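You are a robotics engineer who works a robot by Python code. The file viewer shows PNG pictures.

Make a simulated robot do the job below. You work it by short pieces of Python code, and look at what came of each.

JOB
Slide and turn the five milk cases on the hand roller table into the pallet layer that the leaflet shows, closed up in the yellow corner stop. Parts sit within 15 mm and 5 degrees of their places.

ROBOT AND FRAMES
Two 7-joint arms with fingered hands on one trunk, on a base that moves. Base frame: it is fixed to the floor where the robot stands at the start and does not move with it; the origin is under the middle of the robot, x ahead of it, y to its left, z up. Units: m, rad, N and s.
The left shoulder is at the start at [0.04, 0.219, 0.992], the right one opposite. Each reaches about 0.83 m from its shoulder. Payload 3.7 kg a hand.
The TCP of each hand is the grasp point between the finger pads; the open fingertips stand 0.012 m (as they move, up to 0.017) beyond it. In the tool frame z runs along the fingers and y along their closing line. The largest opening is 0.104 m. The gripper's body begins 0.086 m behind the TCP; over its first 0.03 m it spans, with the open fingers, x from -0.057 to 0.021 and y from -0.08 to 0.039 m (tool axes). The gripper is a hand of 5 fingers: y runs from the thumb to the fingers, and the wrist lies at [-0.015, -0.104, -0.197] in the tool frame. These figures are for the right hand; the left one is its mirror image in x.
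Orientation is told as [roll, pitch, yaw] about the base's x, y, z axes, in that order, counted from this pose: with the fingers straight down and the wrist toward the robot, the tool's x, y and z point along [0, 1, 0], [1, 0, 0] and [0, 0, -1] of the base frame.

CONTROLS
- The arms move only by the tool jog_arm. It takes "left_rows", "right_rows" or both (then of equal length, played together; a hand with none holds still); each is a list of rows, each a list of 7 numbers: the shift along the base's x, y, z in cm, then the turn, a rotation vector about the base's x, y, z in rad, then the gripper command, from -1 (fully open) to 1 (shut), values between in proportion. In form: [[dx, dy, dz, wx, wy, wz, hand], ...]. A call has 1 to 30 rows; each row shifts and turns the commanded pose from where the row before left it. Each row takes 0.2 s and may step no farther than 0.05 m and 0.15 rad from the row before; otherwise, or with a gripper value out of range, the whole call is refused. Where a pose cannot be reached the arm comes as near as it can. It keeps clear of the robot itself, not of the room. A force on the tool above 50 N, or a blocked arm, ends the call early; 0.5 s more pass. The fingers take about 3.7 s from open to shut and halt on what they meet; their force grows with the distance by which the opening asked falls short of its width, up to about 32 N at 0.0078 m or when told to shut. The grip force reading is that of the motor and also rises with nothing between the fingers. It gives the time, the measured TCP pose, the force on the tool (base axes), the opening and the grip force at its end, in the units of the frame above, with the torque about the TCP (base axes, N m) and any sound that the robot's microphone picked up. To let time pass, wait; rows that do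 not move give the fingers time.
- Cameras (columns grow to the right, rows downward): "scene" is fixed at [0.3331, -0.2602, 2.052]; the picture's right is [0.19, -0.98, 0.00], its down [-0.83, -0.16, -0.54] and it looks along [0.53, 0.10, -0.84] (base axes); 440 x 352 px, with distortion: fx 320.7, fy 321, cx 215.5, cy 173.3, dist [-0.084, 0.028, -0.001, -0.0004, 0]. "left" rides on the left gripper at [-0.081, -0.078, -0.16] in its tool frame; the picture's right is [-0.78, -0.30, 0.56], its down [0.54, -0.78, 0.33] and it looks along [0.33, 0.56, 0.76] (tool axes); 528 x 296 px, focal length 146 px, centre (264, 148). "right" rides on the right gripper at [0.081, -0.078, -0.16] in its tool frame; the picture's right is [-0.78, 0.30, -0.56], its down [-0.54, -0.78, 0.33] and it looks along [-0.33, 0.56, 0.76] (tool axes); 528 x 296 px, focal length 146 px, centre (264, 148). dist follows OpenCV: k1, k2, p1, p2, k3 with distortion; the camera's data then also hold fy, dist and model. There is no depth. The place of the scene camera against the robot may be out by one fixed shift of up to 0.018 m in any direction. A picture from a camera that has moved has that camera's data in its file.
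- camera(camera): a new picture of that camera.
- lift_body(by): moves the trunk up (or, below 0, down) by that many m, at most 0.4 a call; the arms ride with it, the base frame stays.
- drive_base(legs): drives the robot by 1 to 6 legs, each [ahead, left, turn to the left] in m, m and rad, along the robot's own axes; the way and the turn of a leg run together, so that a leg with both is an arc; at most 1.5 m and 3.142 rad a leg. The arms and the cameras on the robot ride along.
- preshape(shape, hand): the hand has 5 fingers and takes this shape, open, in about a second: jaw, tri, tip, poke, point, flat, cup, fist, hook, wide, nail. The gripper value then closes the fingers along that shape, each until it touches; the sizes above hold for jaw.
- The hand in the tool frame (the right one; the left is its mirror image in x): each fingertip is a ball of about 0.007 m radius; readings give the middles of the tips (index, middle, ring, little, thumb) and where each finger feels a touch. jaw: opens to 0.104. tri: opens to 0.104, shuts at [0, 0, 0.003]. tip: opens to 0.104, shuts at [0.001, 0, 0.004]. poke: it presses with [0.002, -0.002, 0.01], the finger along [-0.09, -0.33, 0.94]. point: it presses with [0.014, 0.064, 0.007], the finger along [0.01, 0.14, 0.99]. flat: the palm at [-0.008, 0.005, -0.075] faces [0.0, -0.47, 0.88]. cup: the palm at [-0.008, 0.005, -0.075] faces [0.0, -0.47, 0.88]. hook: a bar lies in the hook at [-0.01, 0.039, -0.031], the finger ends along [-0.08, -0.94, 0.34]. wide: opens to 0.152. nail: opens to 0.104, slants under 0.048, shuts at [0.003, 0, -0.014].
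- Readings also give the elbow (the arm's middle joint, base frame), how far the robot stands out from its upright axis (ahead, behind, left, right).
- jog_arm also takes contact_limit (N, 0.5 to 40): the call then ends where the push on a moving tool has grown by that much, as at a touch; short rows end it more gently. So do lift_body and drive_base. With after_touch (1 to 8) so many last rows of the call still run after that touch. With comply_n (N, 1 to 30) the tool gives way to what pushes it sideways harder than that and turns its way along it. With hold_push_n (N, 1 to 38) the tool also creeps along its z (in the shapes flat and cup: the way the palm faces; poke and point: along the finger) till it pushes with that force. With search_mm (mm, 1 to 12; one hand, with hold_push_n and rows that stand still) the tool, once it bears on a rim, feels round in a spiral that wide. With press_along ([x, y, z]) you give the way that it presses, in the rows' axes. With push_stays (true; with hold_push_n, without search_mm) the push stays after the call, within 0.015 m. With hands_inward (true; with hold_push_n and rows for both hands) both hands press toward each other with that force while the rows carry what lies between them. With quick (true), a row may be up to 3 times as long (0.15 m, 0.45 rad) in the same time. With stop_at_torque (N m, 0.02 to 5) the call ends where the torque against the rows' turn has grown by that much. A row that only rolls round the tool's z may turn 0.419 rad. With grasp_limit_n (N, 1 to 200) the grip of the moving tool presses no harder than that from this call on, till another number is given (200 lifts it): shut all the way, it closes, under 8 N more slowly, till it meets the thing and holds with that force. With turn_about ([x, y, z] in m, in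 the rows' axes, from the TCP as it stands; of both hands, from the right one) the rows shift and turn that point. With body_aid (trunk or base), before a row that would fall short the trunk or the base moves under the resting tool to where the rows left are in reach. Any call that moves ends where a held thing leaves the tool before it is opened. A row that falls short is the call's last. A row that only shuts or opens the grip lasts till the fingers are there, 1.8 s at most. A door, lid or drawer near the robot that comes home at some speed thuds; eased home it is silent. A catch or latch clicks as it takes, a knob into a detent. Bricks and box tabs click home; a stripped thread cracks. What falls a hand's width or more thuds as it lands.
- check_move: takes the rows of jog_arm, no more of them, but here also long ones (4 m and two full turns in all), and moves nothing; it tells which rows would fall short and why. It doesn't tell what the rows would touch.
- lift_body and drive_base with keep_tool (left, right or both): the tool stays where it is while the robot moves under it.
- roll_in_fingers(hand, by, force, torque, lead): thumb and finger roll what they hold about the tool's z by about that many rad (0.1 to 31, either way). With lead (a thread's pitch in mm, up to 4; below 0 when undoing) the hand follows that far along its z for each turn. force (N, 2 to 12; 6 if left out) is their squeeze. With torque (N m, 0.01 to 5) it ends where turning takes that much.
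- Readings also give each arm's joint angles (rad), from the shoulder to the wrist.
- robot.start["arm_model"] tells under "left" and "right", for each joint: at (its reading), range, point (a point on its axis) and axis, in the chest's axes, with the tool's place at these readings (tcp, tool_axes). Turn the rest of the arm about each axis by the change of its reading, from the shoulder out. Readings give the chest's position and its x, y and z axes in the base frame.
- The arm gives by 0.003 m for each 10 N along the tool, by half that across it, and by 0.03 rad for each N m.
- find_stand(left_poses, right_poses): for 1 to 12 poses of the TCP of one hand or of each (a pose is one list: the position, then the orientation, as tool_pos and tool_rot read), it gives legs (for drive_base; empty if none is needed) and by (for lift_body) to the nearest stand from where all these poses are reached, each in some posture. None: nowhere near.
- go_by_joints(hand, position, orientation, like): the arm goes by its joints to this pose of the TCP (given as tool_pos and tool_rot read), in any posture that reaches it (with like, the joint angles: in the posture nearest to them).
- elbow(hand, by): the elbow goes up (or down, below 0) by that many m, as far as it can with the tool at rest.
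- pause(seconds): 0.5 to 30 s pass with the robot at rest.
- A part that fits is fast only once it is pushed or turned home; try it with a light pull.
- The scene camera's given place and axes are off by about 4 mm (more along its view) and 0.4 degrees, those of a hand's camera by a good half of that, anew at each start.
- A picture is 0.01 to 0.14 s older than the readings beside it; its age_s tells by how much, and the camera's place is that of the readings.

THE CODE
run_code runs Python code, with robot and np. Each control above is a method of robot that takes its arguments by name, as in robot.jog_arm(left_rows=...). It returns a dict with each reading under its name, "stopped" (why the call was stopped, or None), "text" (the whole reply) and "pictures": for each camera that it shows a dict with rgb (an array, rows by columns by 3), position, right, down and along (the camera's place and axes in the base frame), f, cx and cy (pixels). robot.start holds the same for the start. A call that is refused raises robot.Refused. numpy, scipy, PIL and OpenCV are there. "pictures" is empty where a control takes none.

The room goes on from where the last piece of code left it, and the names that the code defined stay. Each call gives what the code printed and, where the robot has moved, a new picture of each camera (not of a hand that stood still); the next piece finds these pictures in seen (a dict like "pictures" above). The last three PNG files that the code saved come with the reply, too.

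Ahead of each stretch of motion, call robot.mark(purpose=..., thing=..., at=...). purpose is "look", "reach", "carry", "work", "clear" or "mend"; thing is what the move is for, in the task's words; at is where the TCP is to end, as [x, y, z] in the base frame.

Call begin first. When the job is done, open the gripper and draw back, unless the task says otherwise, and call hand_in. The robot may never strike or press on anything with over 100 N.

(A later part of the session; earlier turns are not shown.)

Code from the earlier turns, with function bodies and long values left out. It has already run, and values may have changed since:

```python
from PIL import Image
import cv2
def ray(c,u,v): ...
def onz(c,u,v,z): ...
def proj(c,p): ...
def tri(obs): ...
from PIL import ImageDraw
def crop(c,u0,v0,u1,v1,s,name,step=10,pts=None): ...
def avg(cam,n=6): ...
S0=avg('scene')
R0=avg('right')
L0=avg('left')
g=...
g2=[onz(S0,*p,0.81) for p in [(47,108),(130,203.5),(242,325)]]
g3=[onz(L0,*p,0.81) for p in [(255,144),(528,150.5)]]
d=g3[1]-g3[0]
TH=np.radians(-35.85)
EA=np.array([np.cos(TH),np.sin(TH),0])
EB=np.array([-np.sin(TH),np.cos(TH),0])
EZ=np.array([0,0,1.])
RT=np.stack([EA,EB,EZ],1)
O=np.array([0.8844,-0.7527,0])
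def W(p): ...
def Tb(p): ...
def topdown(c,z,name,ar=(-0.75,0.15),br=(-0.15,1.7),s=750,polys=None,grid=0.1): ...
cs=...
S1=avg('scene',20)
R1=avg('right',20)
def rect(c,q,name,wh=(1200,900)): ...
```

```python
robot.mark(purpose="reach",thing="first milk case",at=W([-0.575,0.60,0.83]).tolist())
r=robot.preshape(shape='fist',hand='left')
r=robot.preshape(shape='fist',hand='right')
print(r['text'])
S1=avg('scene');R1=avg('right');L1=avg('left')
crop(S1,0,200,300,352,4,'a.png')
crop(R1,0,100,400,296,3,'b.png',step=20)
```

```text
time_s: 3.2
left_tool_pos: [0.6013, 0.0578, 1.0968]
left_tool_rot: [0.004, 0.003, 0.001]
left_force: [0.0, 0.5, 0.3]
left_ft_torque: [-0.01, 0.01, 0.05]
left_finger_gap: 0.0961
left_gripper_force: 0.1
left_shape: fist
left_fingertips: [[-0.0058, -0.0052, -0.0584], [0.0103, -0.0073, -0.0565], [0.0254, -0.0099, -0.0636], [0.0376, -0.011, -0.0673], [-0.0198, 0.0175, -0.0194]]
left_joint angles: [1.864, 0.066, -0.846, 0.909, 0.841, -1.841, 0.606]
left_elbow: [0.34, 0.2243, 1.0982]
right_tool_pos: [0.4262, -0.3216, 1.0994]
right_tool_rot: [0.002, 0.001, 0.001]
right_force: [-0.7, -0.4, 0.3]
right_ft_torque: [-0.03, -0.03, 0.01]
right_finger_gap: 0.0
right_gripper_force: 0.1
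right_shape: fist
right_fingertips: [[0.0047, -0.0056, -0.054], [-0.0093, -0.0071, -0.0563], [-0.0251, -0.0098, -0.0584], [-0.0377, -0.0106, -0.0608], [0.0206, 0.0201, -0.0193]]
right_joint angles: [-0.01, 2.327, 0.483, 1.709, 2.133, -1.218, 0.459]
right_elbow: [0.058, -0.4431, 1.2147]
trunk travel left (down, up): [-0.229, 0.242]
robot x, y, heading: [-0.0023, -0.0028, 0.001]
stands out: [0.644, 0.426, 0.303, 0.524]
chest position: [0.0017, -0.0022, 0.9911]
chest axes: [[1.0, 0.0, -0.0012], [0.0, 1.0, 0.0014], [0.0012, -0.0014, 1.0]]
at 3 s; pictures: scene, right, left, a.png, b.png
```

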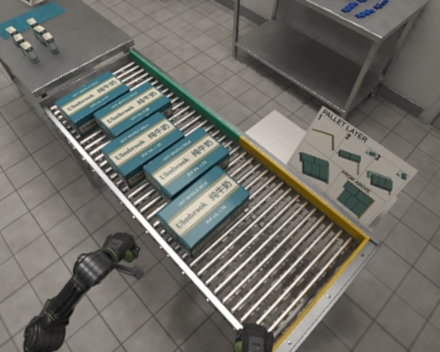

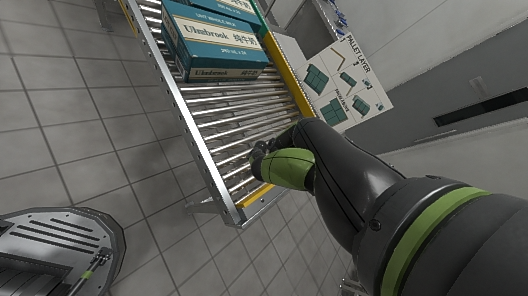

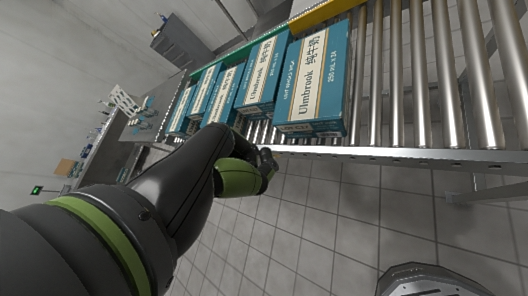

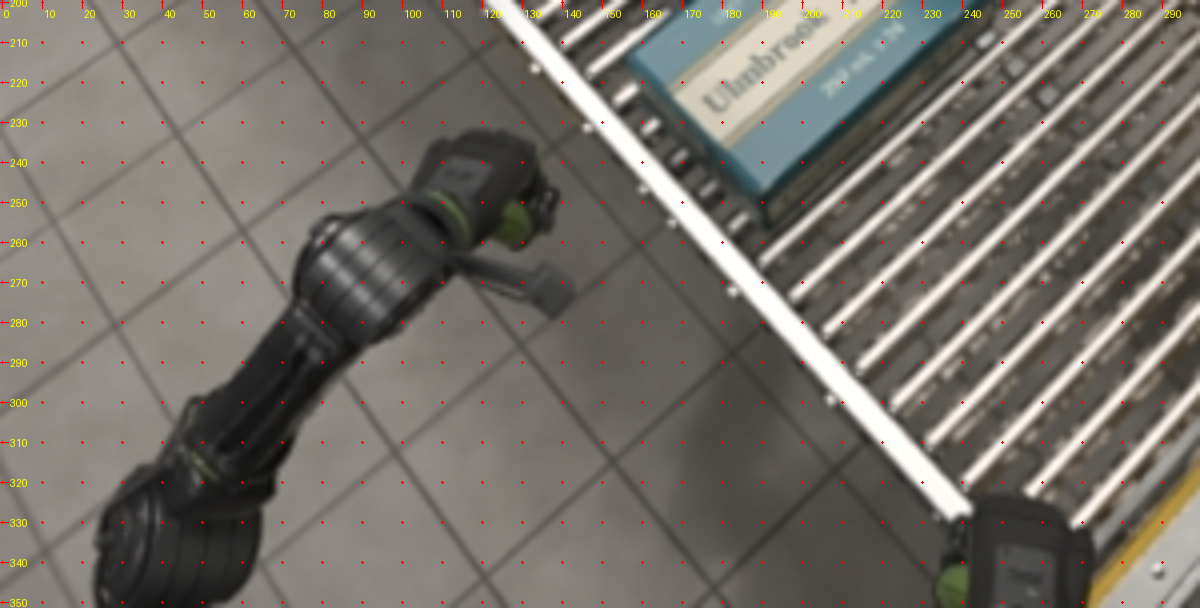

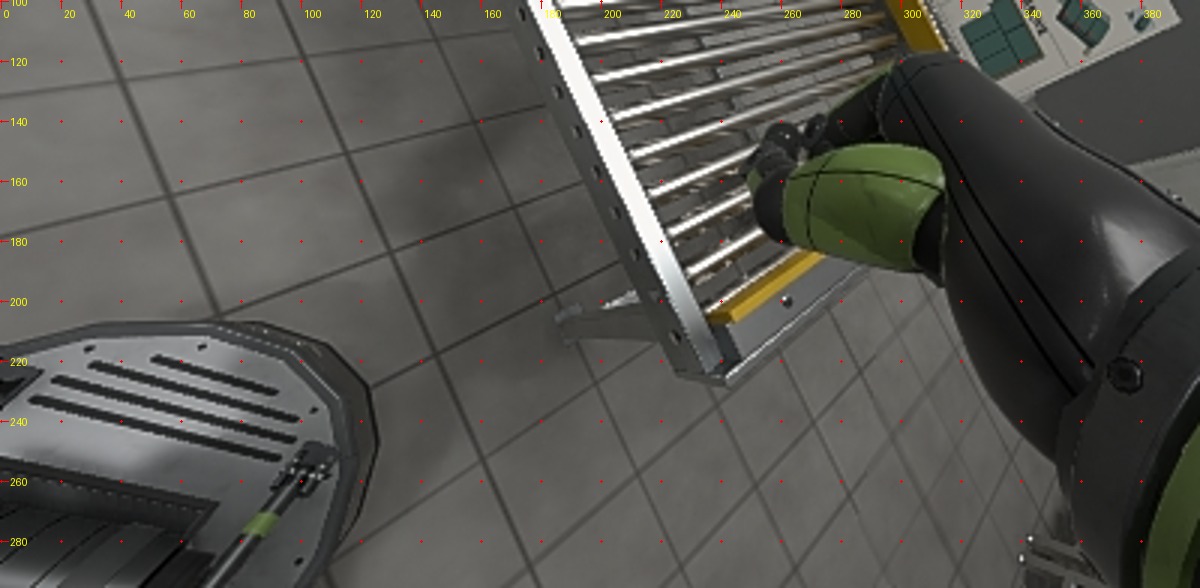

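```python
from scipy.optimize import least_squares
from scipy.spatial.transform import Rotation as Rot
from scipy.ndimage import map_coordinates, gaussian_filter
ZT=0.925; CL,CW=0.324,0.196
def R2(t): return np.array([[np.cos(t),-np.sin(t)],[np.sin(t),np.cos(t)]])
def cpts(p,xy,z=None):
    q=np.array(xy)@R2(p[2]).T+np.array(p[:2]); return np.c_[q,np.full(len(q),ZT if z is None else z)]
def outline(p,z=None): return cpts(p,np.array([[-1,-1],[1,-1],[1,1],[-1,1],[-1,-1]])*[CL/2,CW/2],z)
def samp(c,img,P3):
    uv=proj(c,W(P3)); return np.stack([map_coordinates(img[...,k],[uv[:,1],uv[:,0]],order=1,mode='nearest') for k in range(img.shape[2])],1)
poses={'A':[-0.3684,0.5324,0.02],'B':[-0.2791,0.7431,-0.01],'C':[-0.361,0.9518,-0.02],'D':[-0.2717,1.1627,-0.01],'E':[-0.3671,1.3735,0.03]}
topdown(S1,ZT,'a.png',ar=(-0.62,0.02),br=(0.35,1.1),s=1700,polys=[outline(p) for p in poses.values()],grid=0.05)
topdown(L1,ZT,'b.png',ar=(-0.62,0.02),br=(0.35,1.1),s=1400,polys=[outline(p) for p in poses.values()],grid=0.05)
topdown(R1,ZT,'c.png',ar=(-0.62,0.02),br=(0.35,1.1),s=1400,polys=[outline(p) for p in poses.values()],grid=0.05)
print(Tb([onz(R0,*p,0.81) for p in [(135,0),(178.5,89),(234,203)]]))
print('leg foot',Tb(onz(R0,188,206,0.0)),Tb(onz(L0,448,196,0.0)))
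```

```text
[[-0.5605  0.7659  0.81  ]
 [-0.5604  0.4217  0.81  ]
 [-0.561   0.0171  0.81  ]]
leg foot [-0.565   0.0347  0.    ] [-0.5496  0.044   0.    ]
at 3 s; pictures: a.png, b.png, c.png
```

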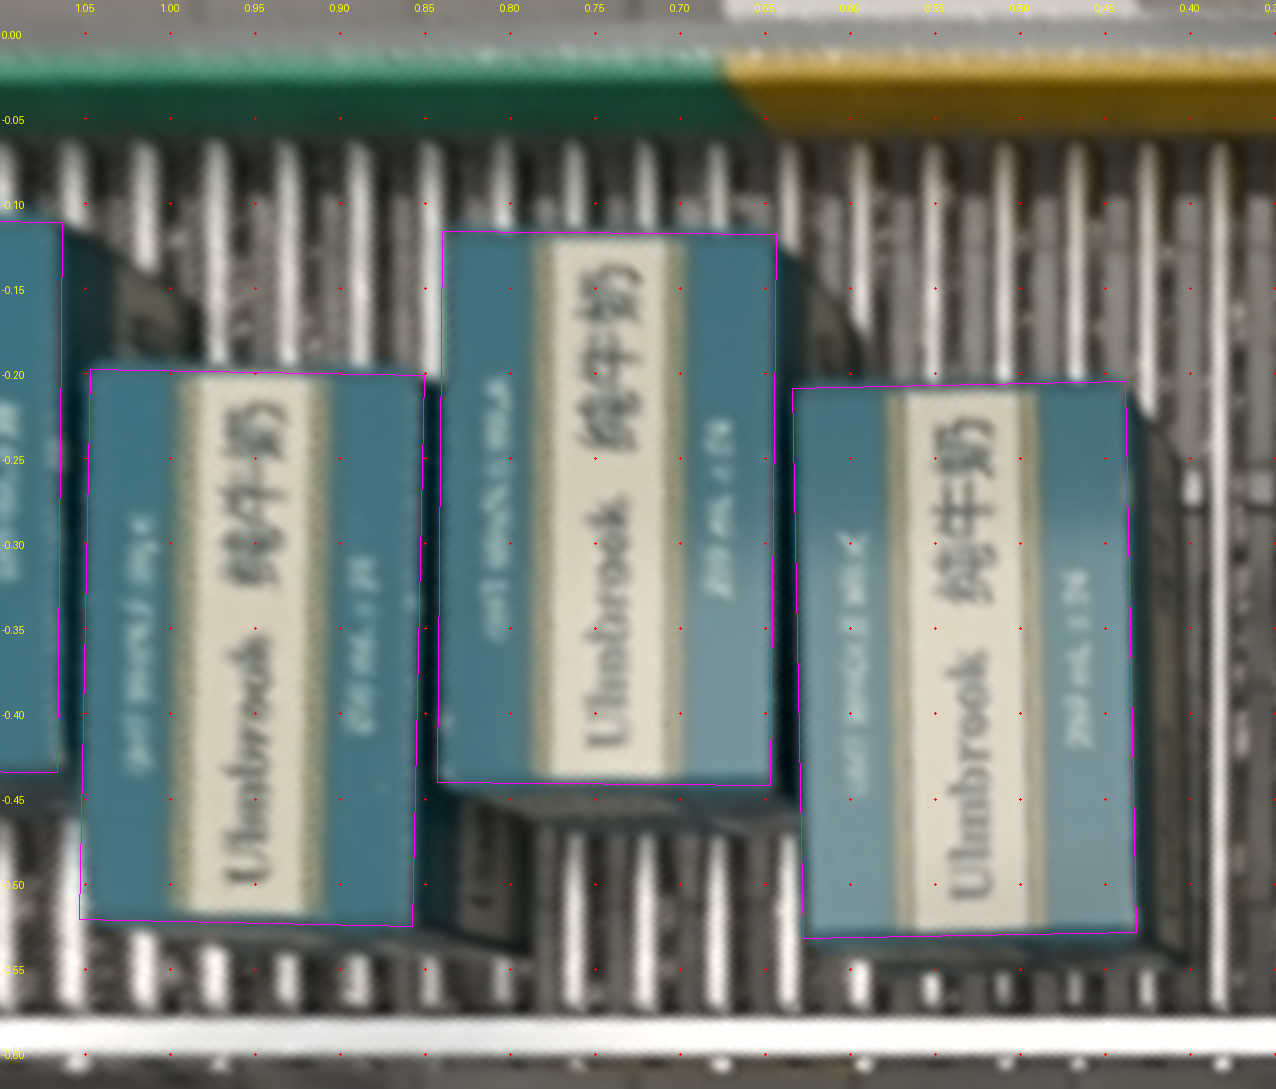

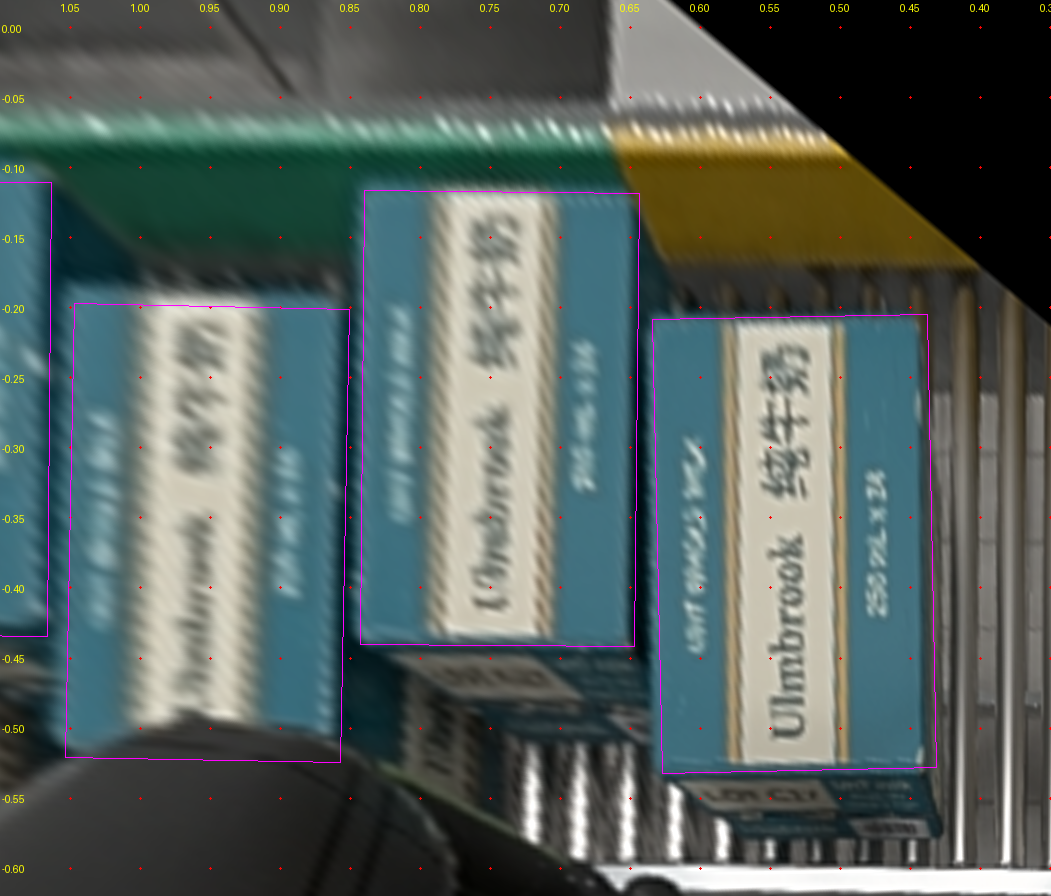

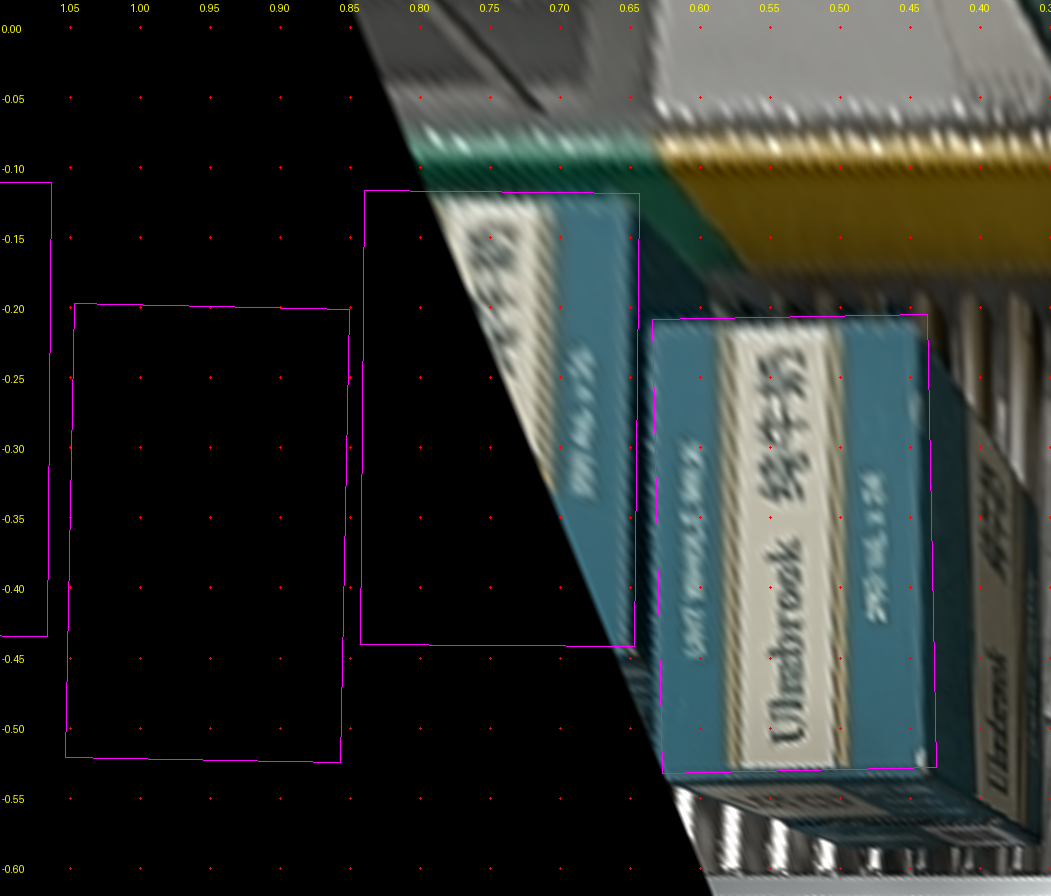

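```python
gx,gy=np.meshgrid(np.arange(-0.160,0.1601,0.004),np.arange(-0.092,0.0921,0.004),indexing='ij')
GXY=np.c_[gx.ravel(),gy.ravel()]
def prep(c,s=0.7): return gaussian_filter(c['rgb'].astype(float),(s,s,0))
TPL={s:samp(S1,prep(S1,s),cpts(poses['B'],GXY)) for s in (3,1.5,0.7)}
def fitcase(c,p0,levels=(3,1.5,0.7)):
    x=np.r_[p0,1,0]
    for s in levels:
        img=prep(c,s)
        f=lambda x:((samp(c,img,cpts(x[:3],GXY))*x[3]+x[4]*100-TPL[s])[:,[0,2]]).ravel()
        res=least_squares(f,x,loss='cauchy',f_scale=12,diff_step=None,x_scale=[.01,.01,.05,.2,.2],jac=lambda x:np.stack([(f(x+e)-f(x-e))/(2*e.sum()) for e in np.diag([.001,.001,.005,.01,.01])],1),max_nfev=30)
        x=res.x
    return x[:3],float(np.median(np.abs(res.fun)))
for k in poses:
    p,e=fitcase(S1,poses[k],(1.5,0.7));print(k,p,np.degrees(p[2]),e);poses[k]=p
RNOM=np.array([[0,1,0],[1,0,0],[0,0,-1.]]).T
AM=robot.start['arm_model']
def fk(side,q):
    m=AM[side];R=np.eye(3);t=np.zeros(3);pts=[]
    for i in range(7):
        p=np.array(m['point'][i]);pts.append(R@p+t)
        Ri=Rot.from_rotvec(np.array(m['axis'][i])*(q[i]-m['at'][i])).as_matrix()
        t=t+R@(p-Ri@p);R=R@Ri
    return R@np.array(m['tcp'])+t,R@np.array(m['tool_axes']).T,np.array(pts)
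def Rtab(yaw,pitch=0,roll=0): # degrees, table frame
    return Rot.from_euler('xyz',np.radians([roll,pitch,yaw])).as_matrix()
def wrist(side,p,yaw,pitch=0,roll=0):
    return np.array(p)+Rtab(yaw,pitch,roll)@RNOM@np.array([-0.015 if side=='right' else 0.015,-0.104,-0.197])
LP=[([-0.60,0.61,0.825],0,0),([-0.57,0.61,0.825],0,0),([-0.40,0.545,0.825],-10,0),([-0.17,0.55,0.825],-25,-10)]
RP=[([-0.43,0.27,0.825],50,0),([-0.35,0.38,0.825],0,0),([-0.236,0.18,0.825],0,0)]
def virt(poses_,st,dz):
    x,y,h=r['robot x, y, heading'];out=[]
    for p,yaw,pit in poses_:
        q=R2(h)@(np.array(p[:2])-st)+[x,y]
        out.append([q[0],q[1],p[2]-dz,0,np.radians(pit),np.radians(yaw)+h])
    return out
for sa in (-0.84,-0.87,-0.90):
  for sb in (0.28,0.35,0.42):
    for dz in (0.1,0.16,0.22):
        f=robot.find_stand(left_poses=virt(LP,np.array([sa,sb]),dz),right_poses=virt(RP,np.array([sa,sb]),dz))
        dl=[np.linalg.norm(wrist('left',*p)-[sa+0.039,sb+0.22,0.991+dz]) for p in LP]
        dr=[np.linalg.norm(wrist('right',*p)-[sa+0.039,sb-0.22,0.991+dz]) for p in RP]
        print(sa,sb,dz,f.get('legs'),f.get('by'),np.round(dl,2),np.round(dr,2))
print(f['text'])
```

```text
A [-0.3674  0.5332  0.0048] 0.27448489464464015 8.918243267107314
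B [-0.2791  0.7431 -0.01  ] -0.5729577951308232 0.0
C [-0.3588  0.9537 -0.0231] -1.3248867904919364 4.812553159117513
D [-0.2692  1.164  -0.0025] -0.14556134065377213 5.606781916575855
E [-0.3689  1.3743  0.0181] 1.0343126940758114 6.201008623573102
-0.84 0.28 0.1 [[0.15, -0.075, 0.0]] 0.1 [0.17 0.19 0.32 0.54] [0.34 0.47 0.48]
-0.84 0.28 0.16 [[0.075, -0.075, 0.0]] 0.0 [0.2  0.22 0.34 0.55] [0.36 0.48 0.49]
-0.84 0.28 0.22 [[0.075, 0.0, 0.0]] 0.0 [0.25 0.26 0.36 0.57] [0.39 0.5  0.51]
-0.84 0.35 0.1 [[0.15, 0.0, 0.0]] 0.2 [0.13 0.15 0.31 0.52] [0.33 0.42 0.47]
-0.84 0.35 0.16 [[0.075, 0.0, 0.0]] 0.1 [0.17 0.19 0.33 0.54] [0.34 0.44 0.48]
-0.84 0.35 0.22 [[0.075, -0.075, 0.0]] 0.0 [0.22 0.23 0.36 0.56] [0.37 0.46 0.5 ]
-0.84 0.42 0.1 [[0.15, 0.0, 0.0]] 0.2 [0.12 0.15 0.32 0.52] [0.32 0.39 0.47]
-0.84 0.42 0.16 [[0.075, 0.0, 0.0]] 0.1 [0.16 0.18 0.33 0.54] [0.34 0.41 0.48]
-0.84 0.42 0.22 [[0.15, 0.0, 0.0]] 0.1 [0.21 0.23 0.36 0.56] [0.37 0.43 0.5 ]
-0.87 0.28 0.1 [[0.15, -0.075, 0.0]] 0.1 [0.19 0.21 0.35 0.56] [0.37 0.49 0.51]
-0.87 0.28 0.16 [[0.15, -0.075, 0.0]] 0.0 [0.22 0.24 0.36 0.58] [0.39 0.5  0.52]
-0.87 0.28 0.22 [[0.15, -0.075, 0.0]] 0.0 [0.26 0.28 0.39 0.6 ] [0.41 0.52 0.54]
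-0.87 0.35 0.1 [[0.15, 0.0, 0.0]] 0.2 [0.15 0.18 0.34 0.55] [0.36 0.45 0.5 ]
-0.87 0.35 0.16 [[0.15, 0.0, 0.0]] 0.1 [0.19 0.21 0.36 0.57] [0.37 0.46 0.51]
-0.87 0.35 0.22 [[0.15, -0.075, 0.0]] 0.0 [0.23 0.25 0.38 0.58] [0.4  0.48 0.53]
-0.87 0.42 0.1 [[0.15, 0.0, 0.0]] 0.2 [0.15 0.17 0.34 0.55] [0.35 0.42 0.5 ]
-0.87 0.42 0.16 [[0.15, 0.0, 0.0]] 0.1 [0.18 0.2  0.36 0.56] [0.37 0.43 0.51]
-0.87 0.42 0.22 [[0.15, -0.15, 0.0]] 0.0 [0.23 0.25 0.39 0.58] [0.39 0.45 0.53]
-0.9 0.28 0.1 [[0.15, -0.075, 0.0]] 0.1 [0.21 0.24 0.38 0.59] [0.4  0.51 0.54]
-0.9 0.28 0.16 [[0.15, -0.075, 0.0]] 0.0 [0.24 0.26 0.39 0.61] [0.42 0.52 0.55]
-0.9 0.28 0.22 [[0.225, 0.0, 0.0]] 0.0 [0.28 0.29 0.42 0.62] [0.44 0.54 0.56]
-0.9 0.35 0.1 [[0.225, -0.15, 0.0]] 0.1 [0.18 0.21 0.37 0.58] [0.39 0.48 0.53]
-0.9 0.35 0.16 [[0.15, 0.0, 0.0]] 0.1 [0.21 0.23 0.38 0.6 ] [0.4  0.49 0.54]
-0.9 0.35 0.22 [[0.15, -0.075, 0.0]] 0.0 [0.25 0.27 0.41 0.61] [0.42 0.51 0.56]
-0.9 0.42 0.1 [[0.225, 0.0, 0.0]] 0.2 [0.17 0.2  0.37 0.58] [0.38 0.44 0.53]
-0.9 0.42 0.16 [[0.15, 0.0, 0.0]] 0.1 [0.2  0.23 0.39 0.59] [0.4  0.46 0.54]
-0.9 0.42 0.22 [[0.15, -0.15, 0.0]] 0.0 [0.25 0.27 0.41 0.61] [0.42 0.48 0.56]
legs: [[0.15, -0.15, 0.0]]
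by: 0.0
at 3 s; pictures: scene
```

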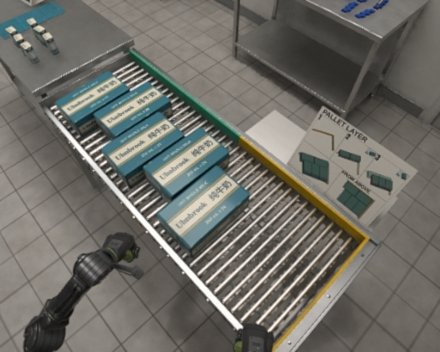

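```python
def feat(v):
    v=v.reshape(gx.shape+(3,)); out=[]
    for g in (v[...,0],v[...,0]-v[...,2]):
        h=g-gaussian_filter(g,5,mode='nearest'); out.append(h/np.sqrt(gaussian_filter(h*h,5,mode='nearest')+60))
    return np.stack(out,-1).ravel()
TPF={s:feat(TPL[s]) for s in TPL}
_fit0=fitcase
def fitcase(c,p0,coarse=True):
    x=np.array(p0,float)
    if coarse: x,_=_fit0(c,x,(3,1.5))
    for s in (1.5,0.7):
        img=prep(c,s)
        f=lambda x:feat(samp(c,img,cpts(x,GXY)))-TPF[s]
        res=least_squares(f,x,loss='cauchy',f_scale=0.3,x_scale=[.01,.01,.05],jac=lambda x:np.stack([(f(x+e)-f(x-e))/(2*e.sum()) for e in np.diag([.001,.001,.005])],1),max_nfev=30)
        x=res.x
    return x,float(np.median(np.abs(res.fun)))
for k in poses:
    p,e=fitcase(S1,poses[k],False);print(k,p,np.degrees(p[2]),e);poses[k]=p
for c in (L1,R1): print(fitcase(c,poses['A'],False))
st=np.array([-0.84,0.35])
for p in LP: print('L',p,robot.find_stand(left_poses=virt([p],st,0.22))['text'].replace('\n',' '))
for p in RP: print('R',p,robot.find_stand(right_poses=virt([p],st,0.22))['text'].replace('\n',' '))
def ik(side,p,R,q0,w=0.002):
    rg=np.array(AM[side]['range'])
    def f(q):
        t,Rq,_=fk(side,q); return np.r_[t-p,0.2*Rot.from_matrix(Rq@R.T).as_rotvec(),w*(q-q0)]
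    res=least_squares(f,np.clip(q0,rg[:,0]+.03,rg[:,1]-.03),bounds=(rg[:,0]+.02,rg[:,1]-.02))
    return res.x,np.linalg.norm(res.fun[:6])
for side,PP in (('left',LP),('right',RP)):
    q=np.array(r[side+'_joint angles'])
    ch=np.array([-0.84,0.35,1.21])
    for p,yaw,pit in PP:
        q,e=ik(side,np.array(p)-ch,Rtab(yaw,pit)@RNOM,q);pts=fk(side,q)[2]+ch;print(side,p,q.round(2),round(e,4),pts[3].round(2),pts[5].round(2))
```

```text
A [-0.3688  0.5322  0.0131] 0.7489967772824924 0.09626547032935
B [-0.2791  0.7431 -0.01  ] -0.5729577951308232 0.0
C [-0.3591  0.9536 -0.0217] -1.2410600438066983 0.07526100570016983
D [-0.2696  1.1638  0.0002] 0.009099440157087073 0.12070384065306156
E [-0.3694  1.3738  0.021 ] 1.204751154027347 0.15382602162893244
(array([-0.369 ,  0.5394,  0.0067]), 0.18784068699084006)
(array([-0.372 ,  0.5407,  0.0132]), 0.12062254159764475)
L ([-0.6, 0.61, 0.825], 0, 0) legs: [] by: 0.1
L ([-0.57, 0.61, 0.825], 0, 0) legs: [] by: 0.0
L ([-0.4, 0.545, 0.825], -10, 0) legs: [] by: 0.0
L ([-0.17, 0.55, 0.825], -25, -10) legs: [[0.075, 0.0, 0.0]] by: 0.0
R ([-0.43, 0.27, 0.825], 50, 0) legs: [] by: 0.0
R ([-0.35, 0.38, 0.825], 0, 0) legs: [] by: 0.0
R ([-0.236, 0.18, 0.825], 0, 0) legs: [] by: -0.1
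left [-0.6, 0.61, 0.825] [ 0.69  1.42 -1.8   2.49 -0.21 -1.06  1.71] 0.0139 [-0.76  0.88  1.16] [-0.7   0.63  1.01]
left [-0.57, 0.61, 0.825] [ 0.76  1.38 -1.75  2.49 -0.07 -1.11  1.63] 0.0 [-0.75  0.88  1.15] [-0.67  0.62  1.02]
left [-0.4, 0.545, 0.825] [ 1.08  0.98 -1.66  2.04  0.45 -0.97  1.26] 0.0 [-0.63  0.82  1.12] [-0.5   0.58  1.02]
left [-0.17, 0.55, 0.825] [ 1.1   0.56 -1.39  0.99  1.28 -0.47 -0.  ] 0.0002 [-0.55  0.72  1.09] [-0.29  0.62  1.  ]
right [-0.43, 0.27, 0.825] [-1.13  2.55  0.41  2.11  2.84  0.25 -1.01] 0.0722 [-0.55 -0.04  1.31] [-0.5   0.12  1.07]
right [-0.35, 0.38, 0.825] [-1.13  2.55  0.47  2.06  2.84  0.4  -0.32] 0.1931 [-0.55 -0.04  1.31] [-0.48  0.13  1.08]
right [-0.236, 0.18, 0.825] [-1.13  2.55  0.33  1.72  2.84  0.24 -0.32] 0.1184 [-0.55 -0.04  1.31] [-0.4   0.05  1.07]
at 3 s; pictures: scene
```

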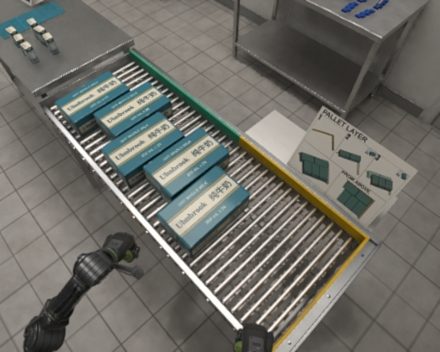

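```python
def cur(side,rr=None):
    rr=rr or r
    return np.array(rr[side+'_tool_pos']),Rot.from_euler('xyz',rr[side+'_tool_rot'])
def vrows(side,PP,st,dz):
    p,R=cur(side);rows=[]
    for v in virt(PP,np.array(st),dz):
        p2=np.array(v[:3]);Rn=Rot.from_euler('xyz',v[3:])
        rows.append([*((p2-p)*100),*(Rn*R.inv()).as_rotvec(),-1]);p,R=p2,Rn
    return [[float(x) for x in q] for q in rows]
LP=[([-0.59,0.61,0.96],0,0),([-0.585,0.61,0.825],0,0),([-0.40,0.545,0.825],-10,0),([-0.25,0.55,0.825],-20,-5),([-0.17,0.55,0.825],-25,-10),([-0.14,0.55,0.825],-25,-15),([-0.12,0.55,0.825],-25,-15)]
for st in ([-0.86,0.33],[-0.88,0.33]):
  for dz in (0.18,0.22):
    print(st,dz,robot.check_move(left_rows=vrows('left',LP,st,dz))['text'])
print(robot.check_move(right_rows=vrows('right',RP,[-0.86,0.33],0.22))['text'])
q=np.array([1.08,0.98,-1.66,2.04,0.45,-0.97,1.26]);ch=np.array([-0.86,0.33,1.21])
for p,yaw,pit in RP:
    q,e=ik('right',np.array(p)-ch,Rtab(yaw,pit)@RNOM,q);pts=fk('right',q)[2]+ch;print(p,q.round(2),round(e,4),pts[3].round(2),pts[5].round(2))
```

```text
[-0.86, 0.33] 0.18 left hand would fall short: row 1, 2, 3 (row 1: joint 4 at its end (1 is at the shoulder); short by 0.142 m and 0.0 rad; another posture of the arm reaches the last pose; with body_aid the robot looks for a place from which the rows are in reach)
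left fingertips at the last pose, as now bent (base frame): [[0.715, 0.223, 0.701], [0.721, 0.238, 0.699], [0.723, 0.254, 0.704], [0.727, 0.265, 0.708], [0.739, 0.197, 0.67]]
[-0.86, 0.33] 0.22 left hand would fall short: row 1, 2, 3 (row 1: joint 4 at its end (1 is at the shoulder); short by 0.159 m and 0.0 rad; another posture of the arm reaches the last pose; with body_aid the robot looks for a place from which the rows are in reach)
left fingertips at the last pose, as now bent (base frame): [[0.715, 0.223, 0.661], [0.721, 0.238, 0.659], [0.723, 0.254, 0.664], [0.727, 0.265, 0.668], [0.739, 0.197, 0.63]]
[-0.88, 0.33] 0.18 left hand would fall short: row 1, 2, 3, 7 (row 1: joint 4 at its end (1 is at the shoulder); short by 0.121 m and 0.0 rad; the last pose is in reach with the trunk moved by -0.05 m; with body_aid the robot looks for a place from which the rows are in reach)
left fingertips at the last pose, as now bent (base frame): [[0.735, 0.223, 0.701], [0.741, 0.238, 0.699], [0.743, 0.254, 0.704], [0.747, 0.265, 0.708], [0.759, 0.197, 0.67]]
[-0.88, 0.33] 0.22 left hand would fall short: row 1, 2, 3, 7 (row 1: joint 4 at its end (1 is at the shoulder); short by 0.137 m and 0.0 rad; the last pose is in reach with the trunk moved by -0.1 m; with body_aid the robot looks for a place from which the rows are in reach)
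left fingertips at the last pose, as now bent (base frame): [[0.735, 0.223, 0.661], [0.741, 0.238, 0.659], [0.743, 0.254, 0.664], [0.747, 0.265, 0.668], [0.759, 0.197, 0.63]]
right hand would fall short: row 1, 2, 3 (row 1: joint 1, 2 at its end (1 is at the shoulder); short by 0.087 m and 0.122 rad; another posture of the arm reaches the last pose; with body_aid the robot looks for a place from which the rows are in reach)
right fingertips at the last pose, as now bent (base frame): [[0.615, -0.146, 0.66], [0.614, -0.16, 0.662], [0.611, -0.176, 0.666], [0.61, -0.189, 0.668], [0.641, -0.13, 0.625]]
[-0.43, 0.27, 0.825] [ 1.27  0.7  -1.84  1.89  0.77 -0.66  0.68] 0.0001 [-0.58 -0.08  1.13] [-0.49  0.18  1.02]
[-0.35, 0.38, 0.825] [ 1.17  0.14 -1.67  1.45  0.53 -1.29  1.53] 0.0 [-0.53  0.09  1.09] [-0.45  0.36  1.02]
[-0.236, 0.18, 0.825] [ 1.23  0.49 -1.63  1.24  0.76 -0.88  1.09] 0.0 [-0.55 -0.02  1.11] [-0.34  0.17  1.02]
at 3 s; pictures: scene
```

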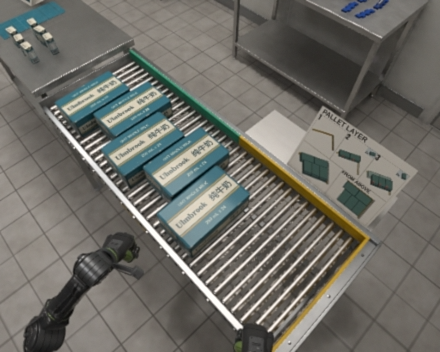

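```python
RZ=Rot.from_matrix(RT)
def tp(side,rr=None):
    p,R=cur(side,rr); return Tb(p),RZ.inv()*R
def base_t(rr=None):
    x,y,h=(rr or r)['robot x, y, heading']; q=Tb([x,y,0]); return np.array([q[0],q[1],h-TH])
def show(rr=None):
    rr=rr or r
    print('t',rr['time_s'],'stopped',rr['stopped'],'base',base_t(rr).round(3),'chest z',rr['chest position'][2], {k:v for k,v in rr.items() if 'sound' in k or 'touch' in k or 'short' in k})
    for s in ('left','right'):
        p,R=tp(s,rr);print(' ',s,p.round(4),'rpy',R.as_euler('xyz',degrees=True).round(1),'F',(np.array(rr[s+'_force'])@RT).round(1),'M',(np.array(rr[s+'_ft_torque'])@RT).round(2),'elb',Tb(rr[s+'_elbow']).round(2),'q',np.round(rr[s+'_joint angles'],2))
def Rt(yaw,pitch=0,roll=0): return Rot.from_matrix(Rtab(yaw,pitch,roll))
from scipy.spatial.transform import Slerp
def path(side,wps,n=None,step=0.03,rstep=0.1,smooth=0):
    """waypoints (pos,yaw,pitch[,roll]) in the table frame -> list of (p,R) per row"""
    p0,R0_=tp(side);Ps=[p0]+[np.array(w[0],float) for w in wps];Rs=[R0_]+[Rt(*w[1:]) for w in wps]
    L=np.r_[0,np.cumsum([max(np.linalg.norm(Ps[i+1]-Ps[i])/step,(Rs[i+1]*Rs[i].inv()).magnitude()/rstep,1e-3) for i in range(len(wps))])]
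    n=n or int(np.ceil(L[-1]));t=np.linspace(0,L[-1],n+1)[1:];t[-1]=L[-1]
    sl=Slerp(L,Rot.concatenate(Rs));Ps=np.array(Ps)
    return [(np.array([np.interp(x,L,Ps[:,k]) for k in range(3)]),sl(x)) for x in t]
def torows(side,PR,g=-1):
    p,R=tp(side);rows=[]
    for p2,Rn in PR:
        rows.append([float(x) for x in [*(RT@(p2-p)*100),*(RT@(Rn*R.inv()).as_rotvec()),g]]);p,R=p2,Rn
    return rows
def mk(left=None,right=None,**kw):
    d={s:w for s,w in (('left',left),('right',right)) if w}
    n=kw.pop('n',None) or max(len(path(s,w,**kw)) for s,w in d.items())
    return {s+'_rows':torows(s,path(s,w,n=n,**kw)) for s,w in d.items()}
def chk(rows): 
    t=robot.check_move(**rows)['text'];t='\n'.join(l for l in t.split('\n') if 'fingertips' not in l);print(t);return 'short' not in t
def leg_to(a,b,h=0):
    x=base_t();d=R2(-x[2])@(np.array([a,b])-x[:2]);t=h-x[2]
    V=np.eye(2) if abs(t)<1e-6 else np.array([[np.sin(t),-(1-np.cos(t))],[1-np.cos(t),np.sin(t)]])/t
    return [float(v) for v in (*np.linalg.solve(V,d),t)]
robot.mark(purpose="reach",thing="first milk case",at=W([-0.575,0.61,0.825]).tolist())
r=robot.lift_body(by=0.18,keep_tool='both');show()
ST=np.array([-0.87,0.25])
v=virt([([-0.47,0.17,0.97],45,0)],ST,0)[0]
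qq,e=ik('right',np.array([-0.47,0.17,0.97])-[-0.87,0.25,1.171],Rtab(45)@RNOM,np.array([1.27,0.7,-1.84,1.89,0.77,-0.66,0.68]));print(qq,e)
r=robot.go_by_joints(hand='right',position=[float(x) for x in v[:3]],orientation=[float(x) for x in v[3:]],like=qq.tolist());show()
v=virt([([-0.625,0.67,0.86],0,0)],ST,0)[0]
rows=mk(left=[(Tb(v[:3]),np.degrees(v[5]-TH),0)],step=0.04);chk(rows)
```

```text
t 6.6 stopped None base [-1.158  0.089  0.627] chest z 1.1703 {}
  left [-0.7044  0.4916  1.0963] rpy [ 0.2  0.2 35.9] F [0.3 0.5 0. ] M [0. 0. 0.] elb [-1.04  0.53  1.14] q [ 1.44  0.24 -0.92  1.4   0.75 -1.74  0.83]
  right [-0.6242  0.0819  1.0998] rpy [ 0.1  0.1 35.9] F [-0.2 -0.5  1.4] M [ 0.    0.01 -0.01] elb [-0.82 -0.26  1.35] q [-0.06  2.16  0.2   2.14  1.68 -0.85  0.8 ]
[ 1.6372  0.8675 -1.6651  2.2394  1.1699 -0.9877  0.7202] 1.6790728629465083e-05
t 10.7 stopped None base [-1.158  0.089  0.627] chest z 1.1728 {}
  left [-0.7045  0.4919  1.0969] rpy [ 0.2  0.2 35.9] F [0.3 0.5 0.3] M [ 0.01 -0.02  0.  ] elb [-1.04  0.52  1.14] q [ 1.44  0.24 -0.92  1.4   0.75 -1.75  0.83]
  right [-0.7873  0.2579  0.9703] rpy [ 0.3  0.3 80.9] F [-0.3  0.4  0.1] M [ 0.04 -0.04  0.  ] elb [-0.69 -0.12  1.17] q [ 1.6   0.88 -1.61  2.26  1.17 -1.03  0.72]
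every row is in reach
at 11 s; pictures: scene, right
```

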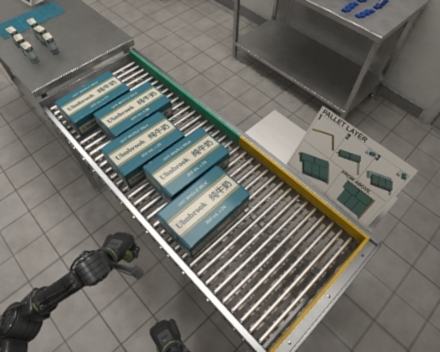

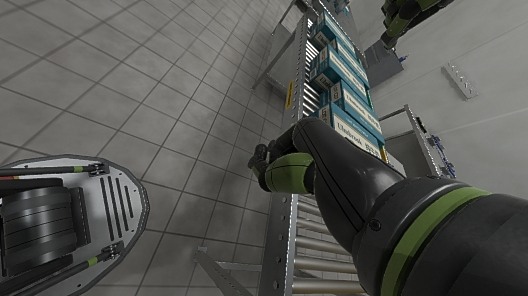

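```python
Rb=avg('right');crop(Rb,240,20,400,150,7,'b.png',step=20)
r=robot.jog_arm(**rows);show()
Lb=avg('left');Image.fromarray(Lb['rgb']).resize((1320,740),Image.BICUBIC).save('c.png')
lg=leg_to(*ST);print(lg)
r=robot.drive_base(legs=[lg]);show()
S=avg('scene');Image.fromarray(S['rgb']).resize((1100,880),Image.BICUBIC).save('a.png')
```

```text
t 14.2 stopped None base [-1.158  0.089  0.627] chest z 1.1716 {}
  left [-1.2076  0.5725  0.859 ] rpy [-0.5 -0.3 35.9] F [-0.3  0.3  0.2] M [-0.02 -0.04  0.01] elb [-1.49  0.48  1.28] q [ 0.66  2.07 -1.55  2.39  0.1  -0.32  1.49]
  right [-0.7883  0.2591  0.9707] rpy [ 0.2  0.3 80.9] F [-1.   0.2  0.1] M [-0.01 -0.01  0.  ] elb [-0.68 -0.12  1.18] q [ 1.59  0.87 -1.61  2.25  1.17 -1.03  0.71]
[0.3290208472213212, 0.06593974265306705, -0.6267005368399672]
t 16.9 stopped None base [-0.863  0.252 -0.004] chest z 1.171 {}
  left [-0.622   0.6693  0.8582] rpy [-0.4  0.1 -0.3] F [-0.1 -0.1 -0.5] M [-0.01 -0.01 -0.01] elb [-0.9   0.76  1.28] q [ 0.65  2.07 -1.54  2.39  0.1  -0.32  1.49]
  right [-0.4693  0.1692  0.9708] rpy [-0.1  0.1 44.7] F [ 0.5 -0.5  0.2] M [-0.01 -0.02 -0.04] elb [-0.61 -0.2   1.18] q [ 1.59  0.87 -1.61  2.26  1.16 -1.03  0.71]
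at 17 s; pictures: scene, right, left, b.png, c.png, a.png
```

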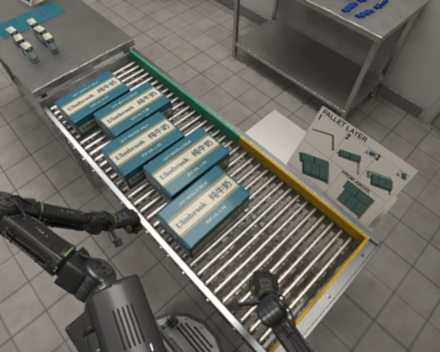

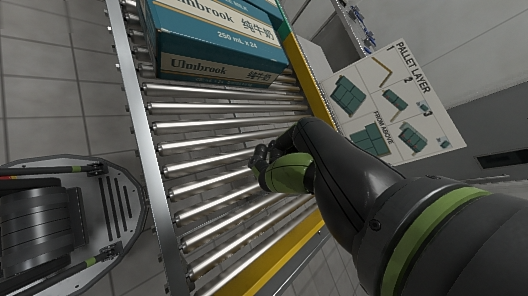

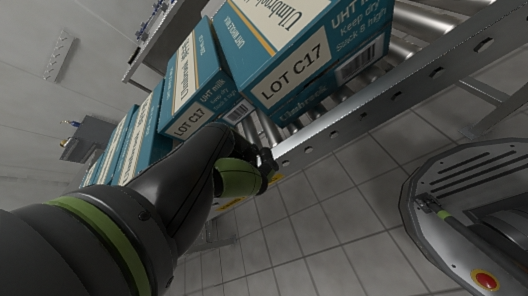

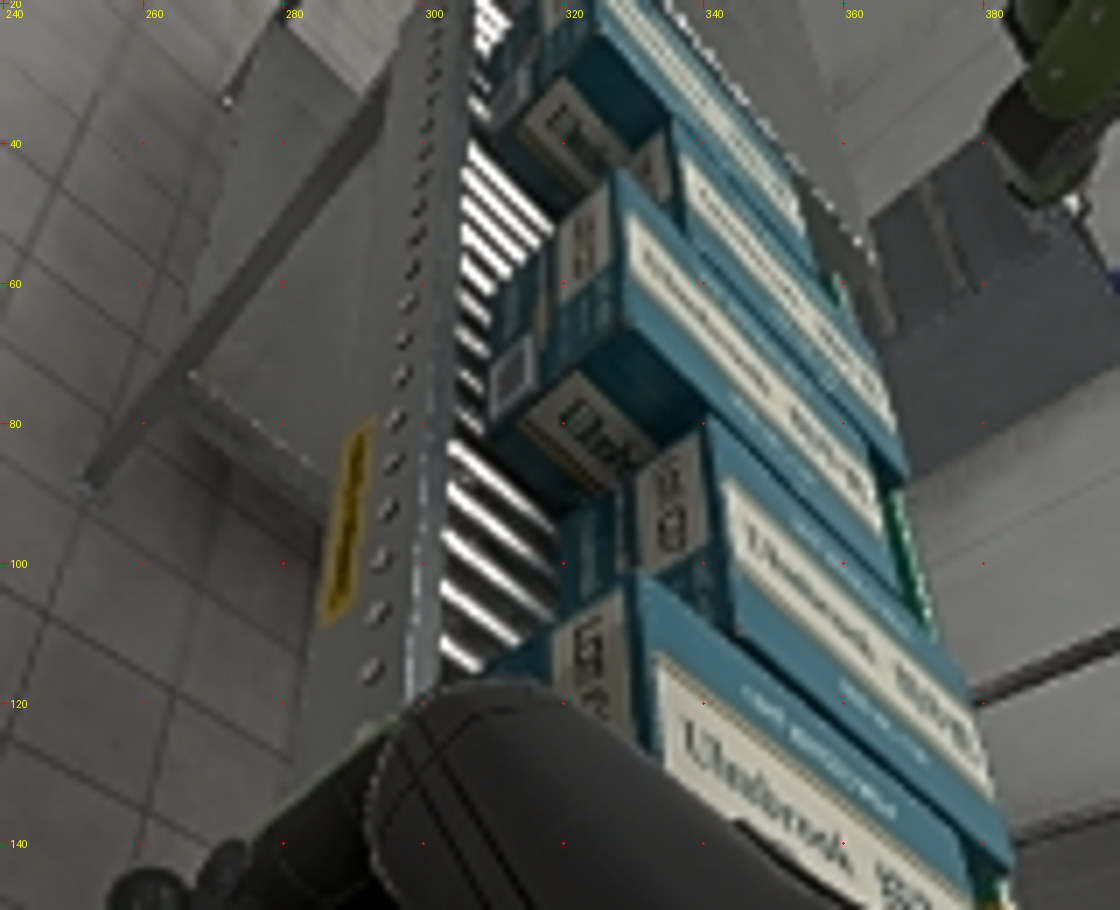

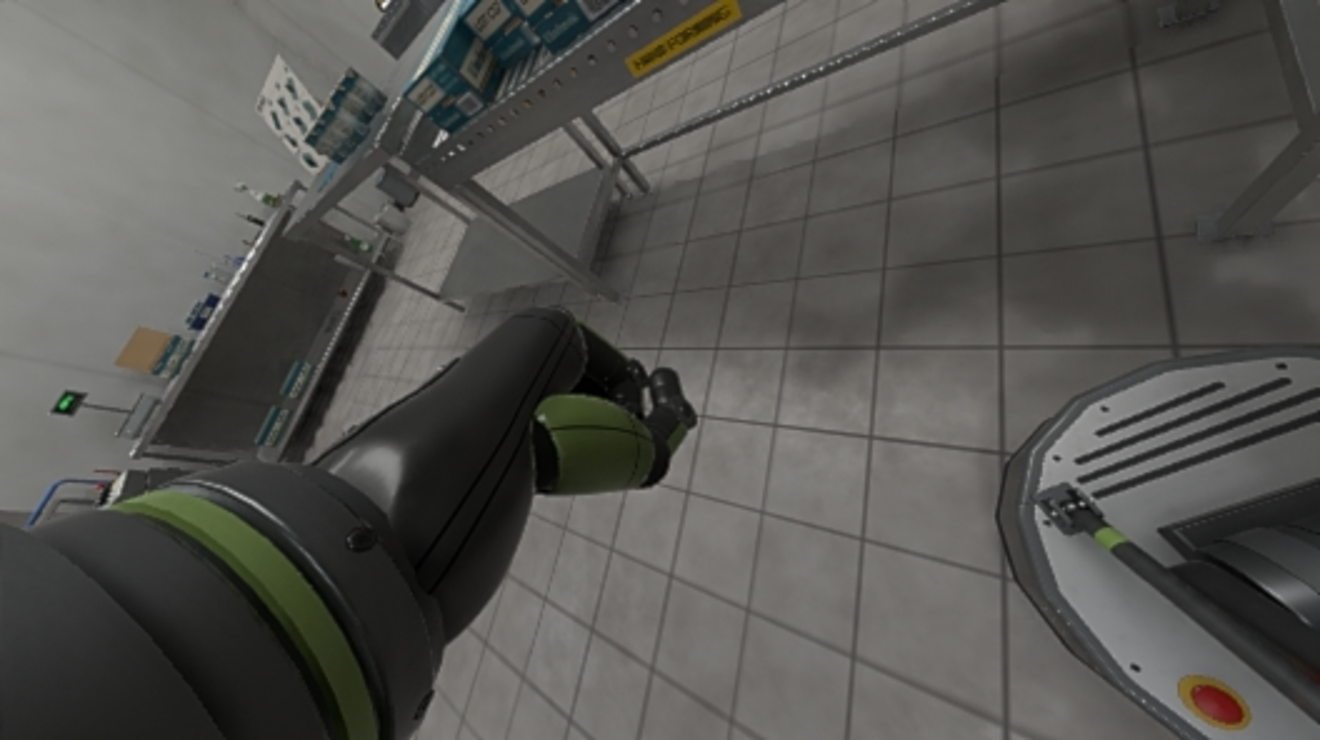

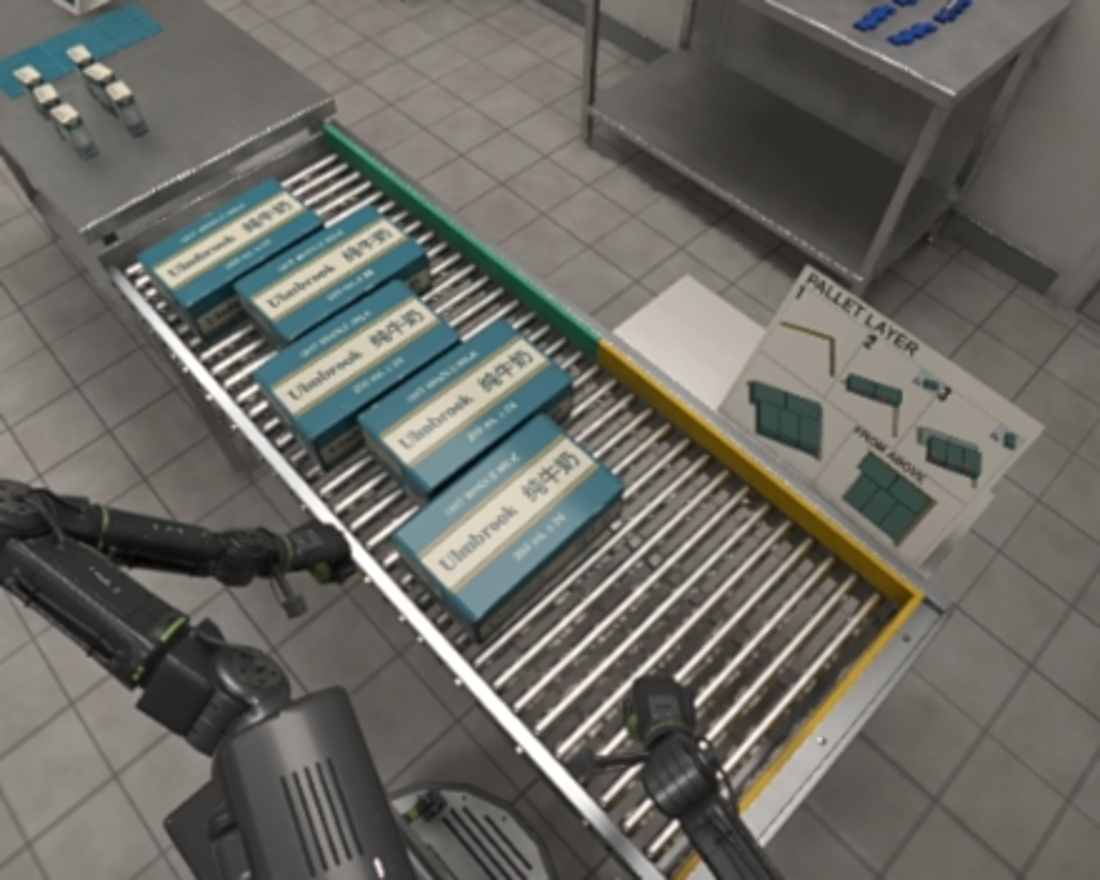

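```python
ZR=0.81
def box(p):
    t=outline(p);b=outline(p,ZR);return [t,b]+[np.array([t[i],b[i]]) for i in range(4)]
FIX=[np.array([[-0.56,0,0.88],[0,0,0.88],[0,0.69,0.88],[0,1.59,0.88]]),np.array([[-0.56,x,0.81] for x in np.arange(0,1.6,0.1)])]
def dens(P,n=12): return np.concatenate([np.linspace(P[i],P[i+1],n) for i in range(len(P)-1)])
def overlay(c,name,polys,s=2.5):
    h,w=c['rgb'].shape[:2];I=Image.fromarray(c['rgb']).resize((int(w*s),int(h*s)),Image.BICUBIC);d=ImageDraw.Draw(I)
    for P_ in polys:
        q=(proj(c,W(dens(P_)))+.5)*s
        for i in range(len(q)-1):
            if np.abs(q[i:i+2]).max()<5000: d.line([tuple(q[i]),tuple(q[i+1])],fill=(255,0,255))
    I.save(name)
DB=np.array([0,0.007,0])
Lc=avg('left');Rc=avg('right')
overlay(Lc,'a.png',box(poses['A']+DB)+box(poses['B']+DB)+[f+DB for f in FIX])
overlay(Rc,'b.png',box(poses['A']+DB)+[f+DB for f in FIX])
crop(Rc,300,30,460,180,7,'c.png',step=200)
rows=mk(left=[([-0.585,0.615,0.825],0,0),([-0.571,0.61,0.825],0,0),([-0.50,0.555,0.825],0,0),([-0.40,0.52,0.825],-5,0),([-0.2,0.5,0.825],-25,-10)]);chk(rows)
```

```text
every row is in reach
at 17 s; pictures: scene, a.png, b.png, c.png
```

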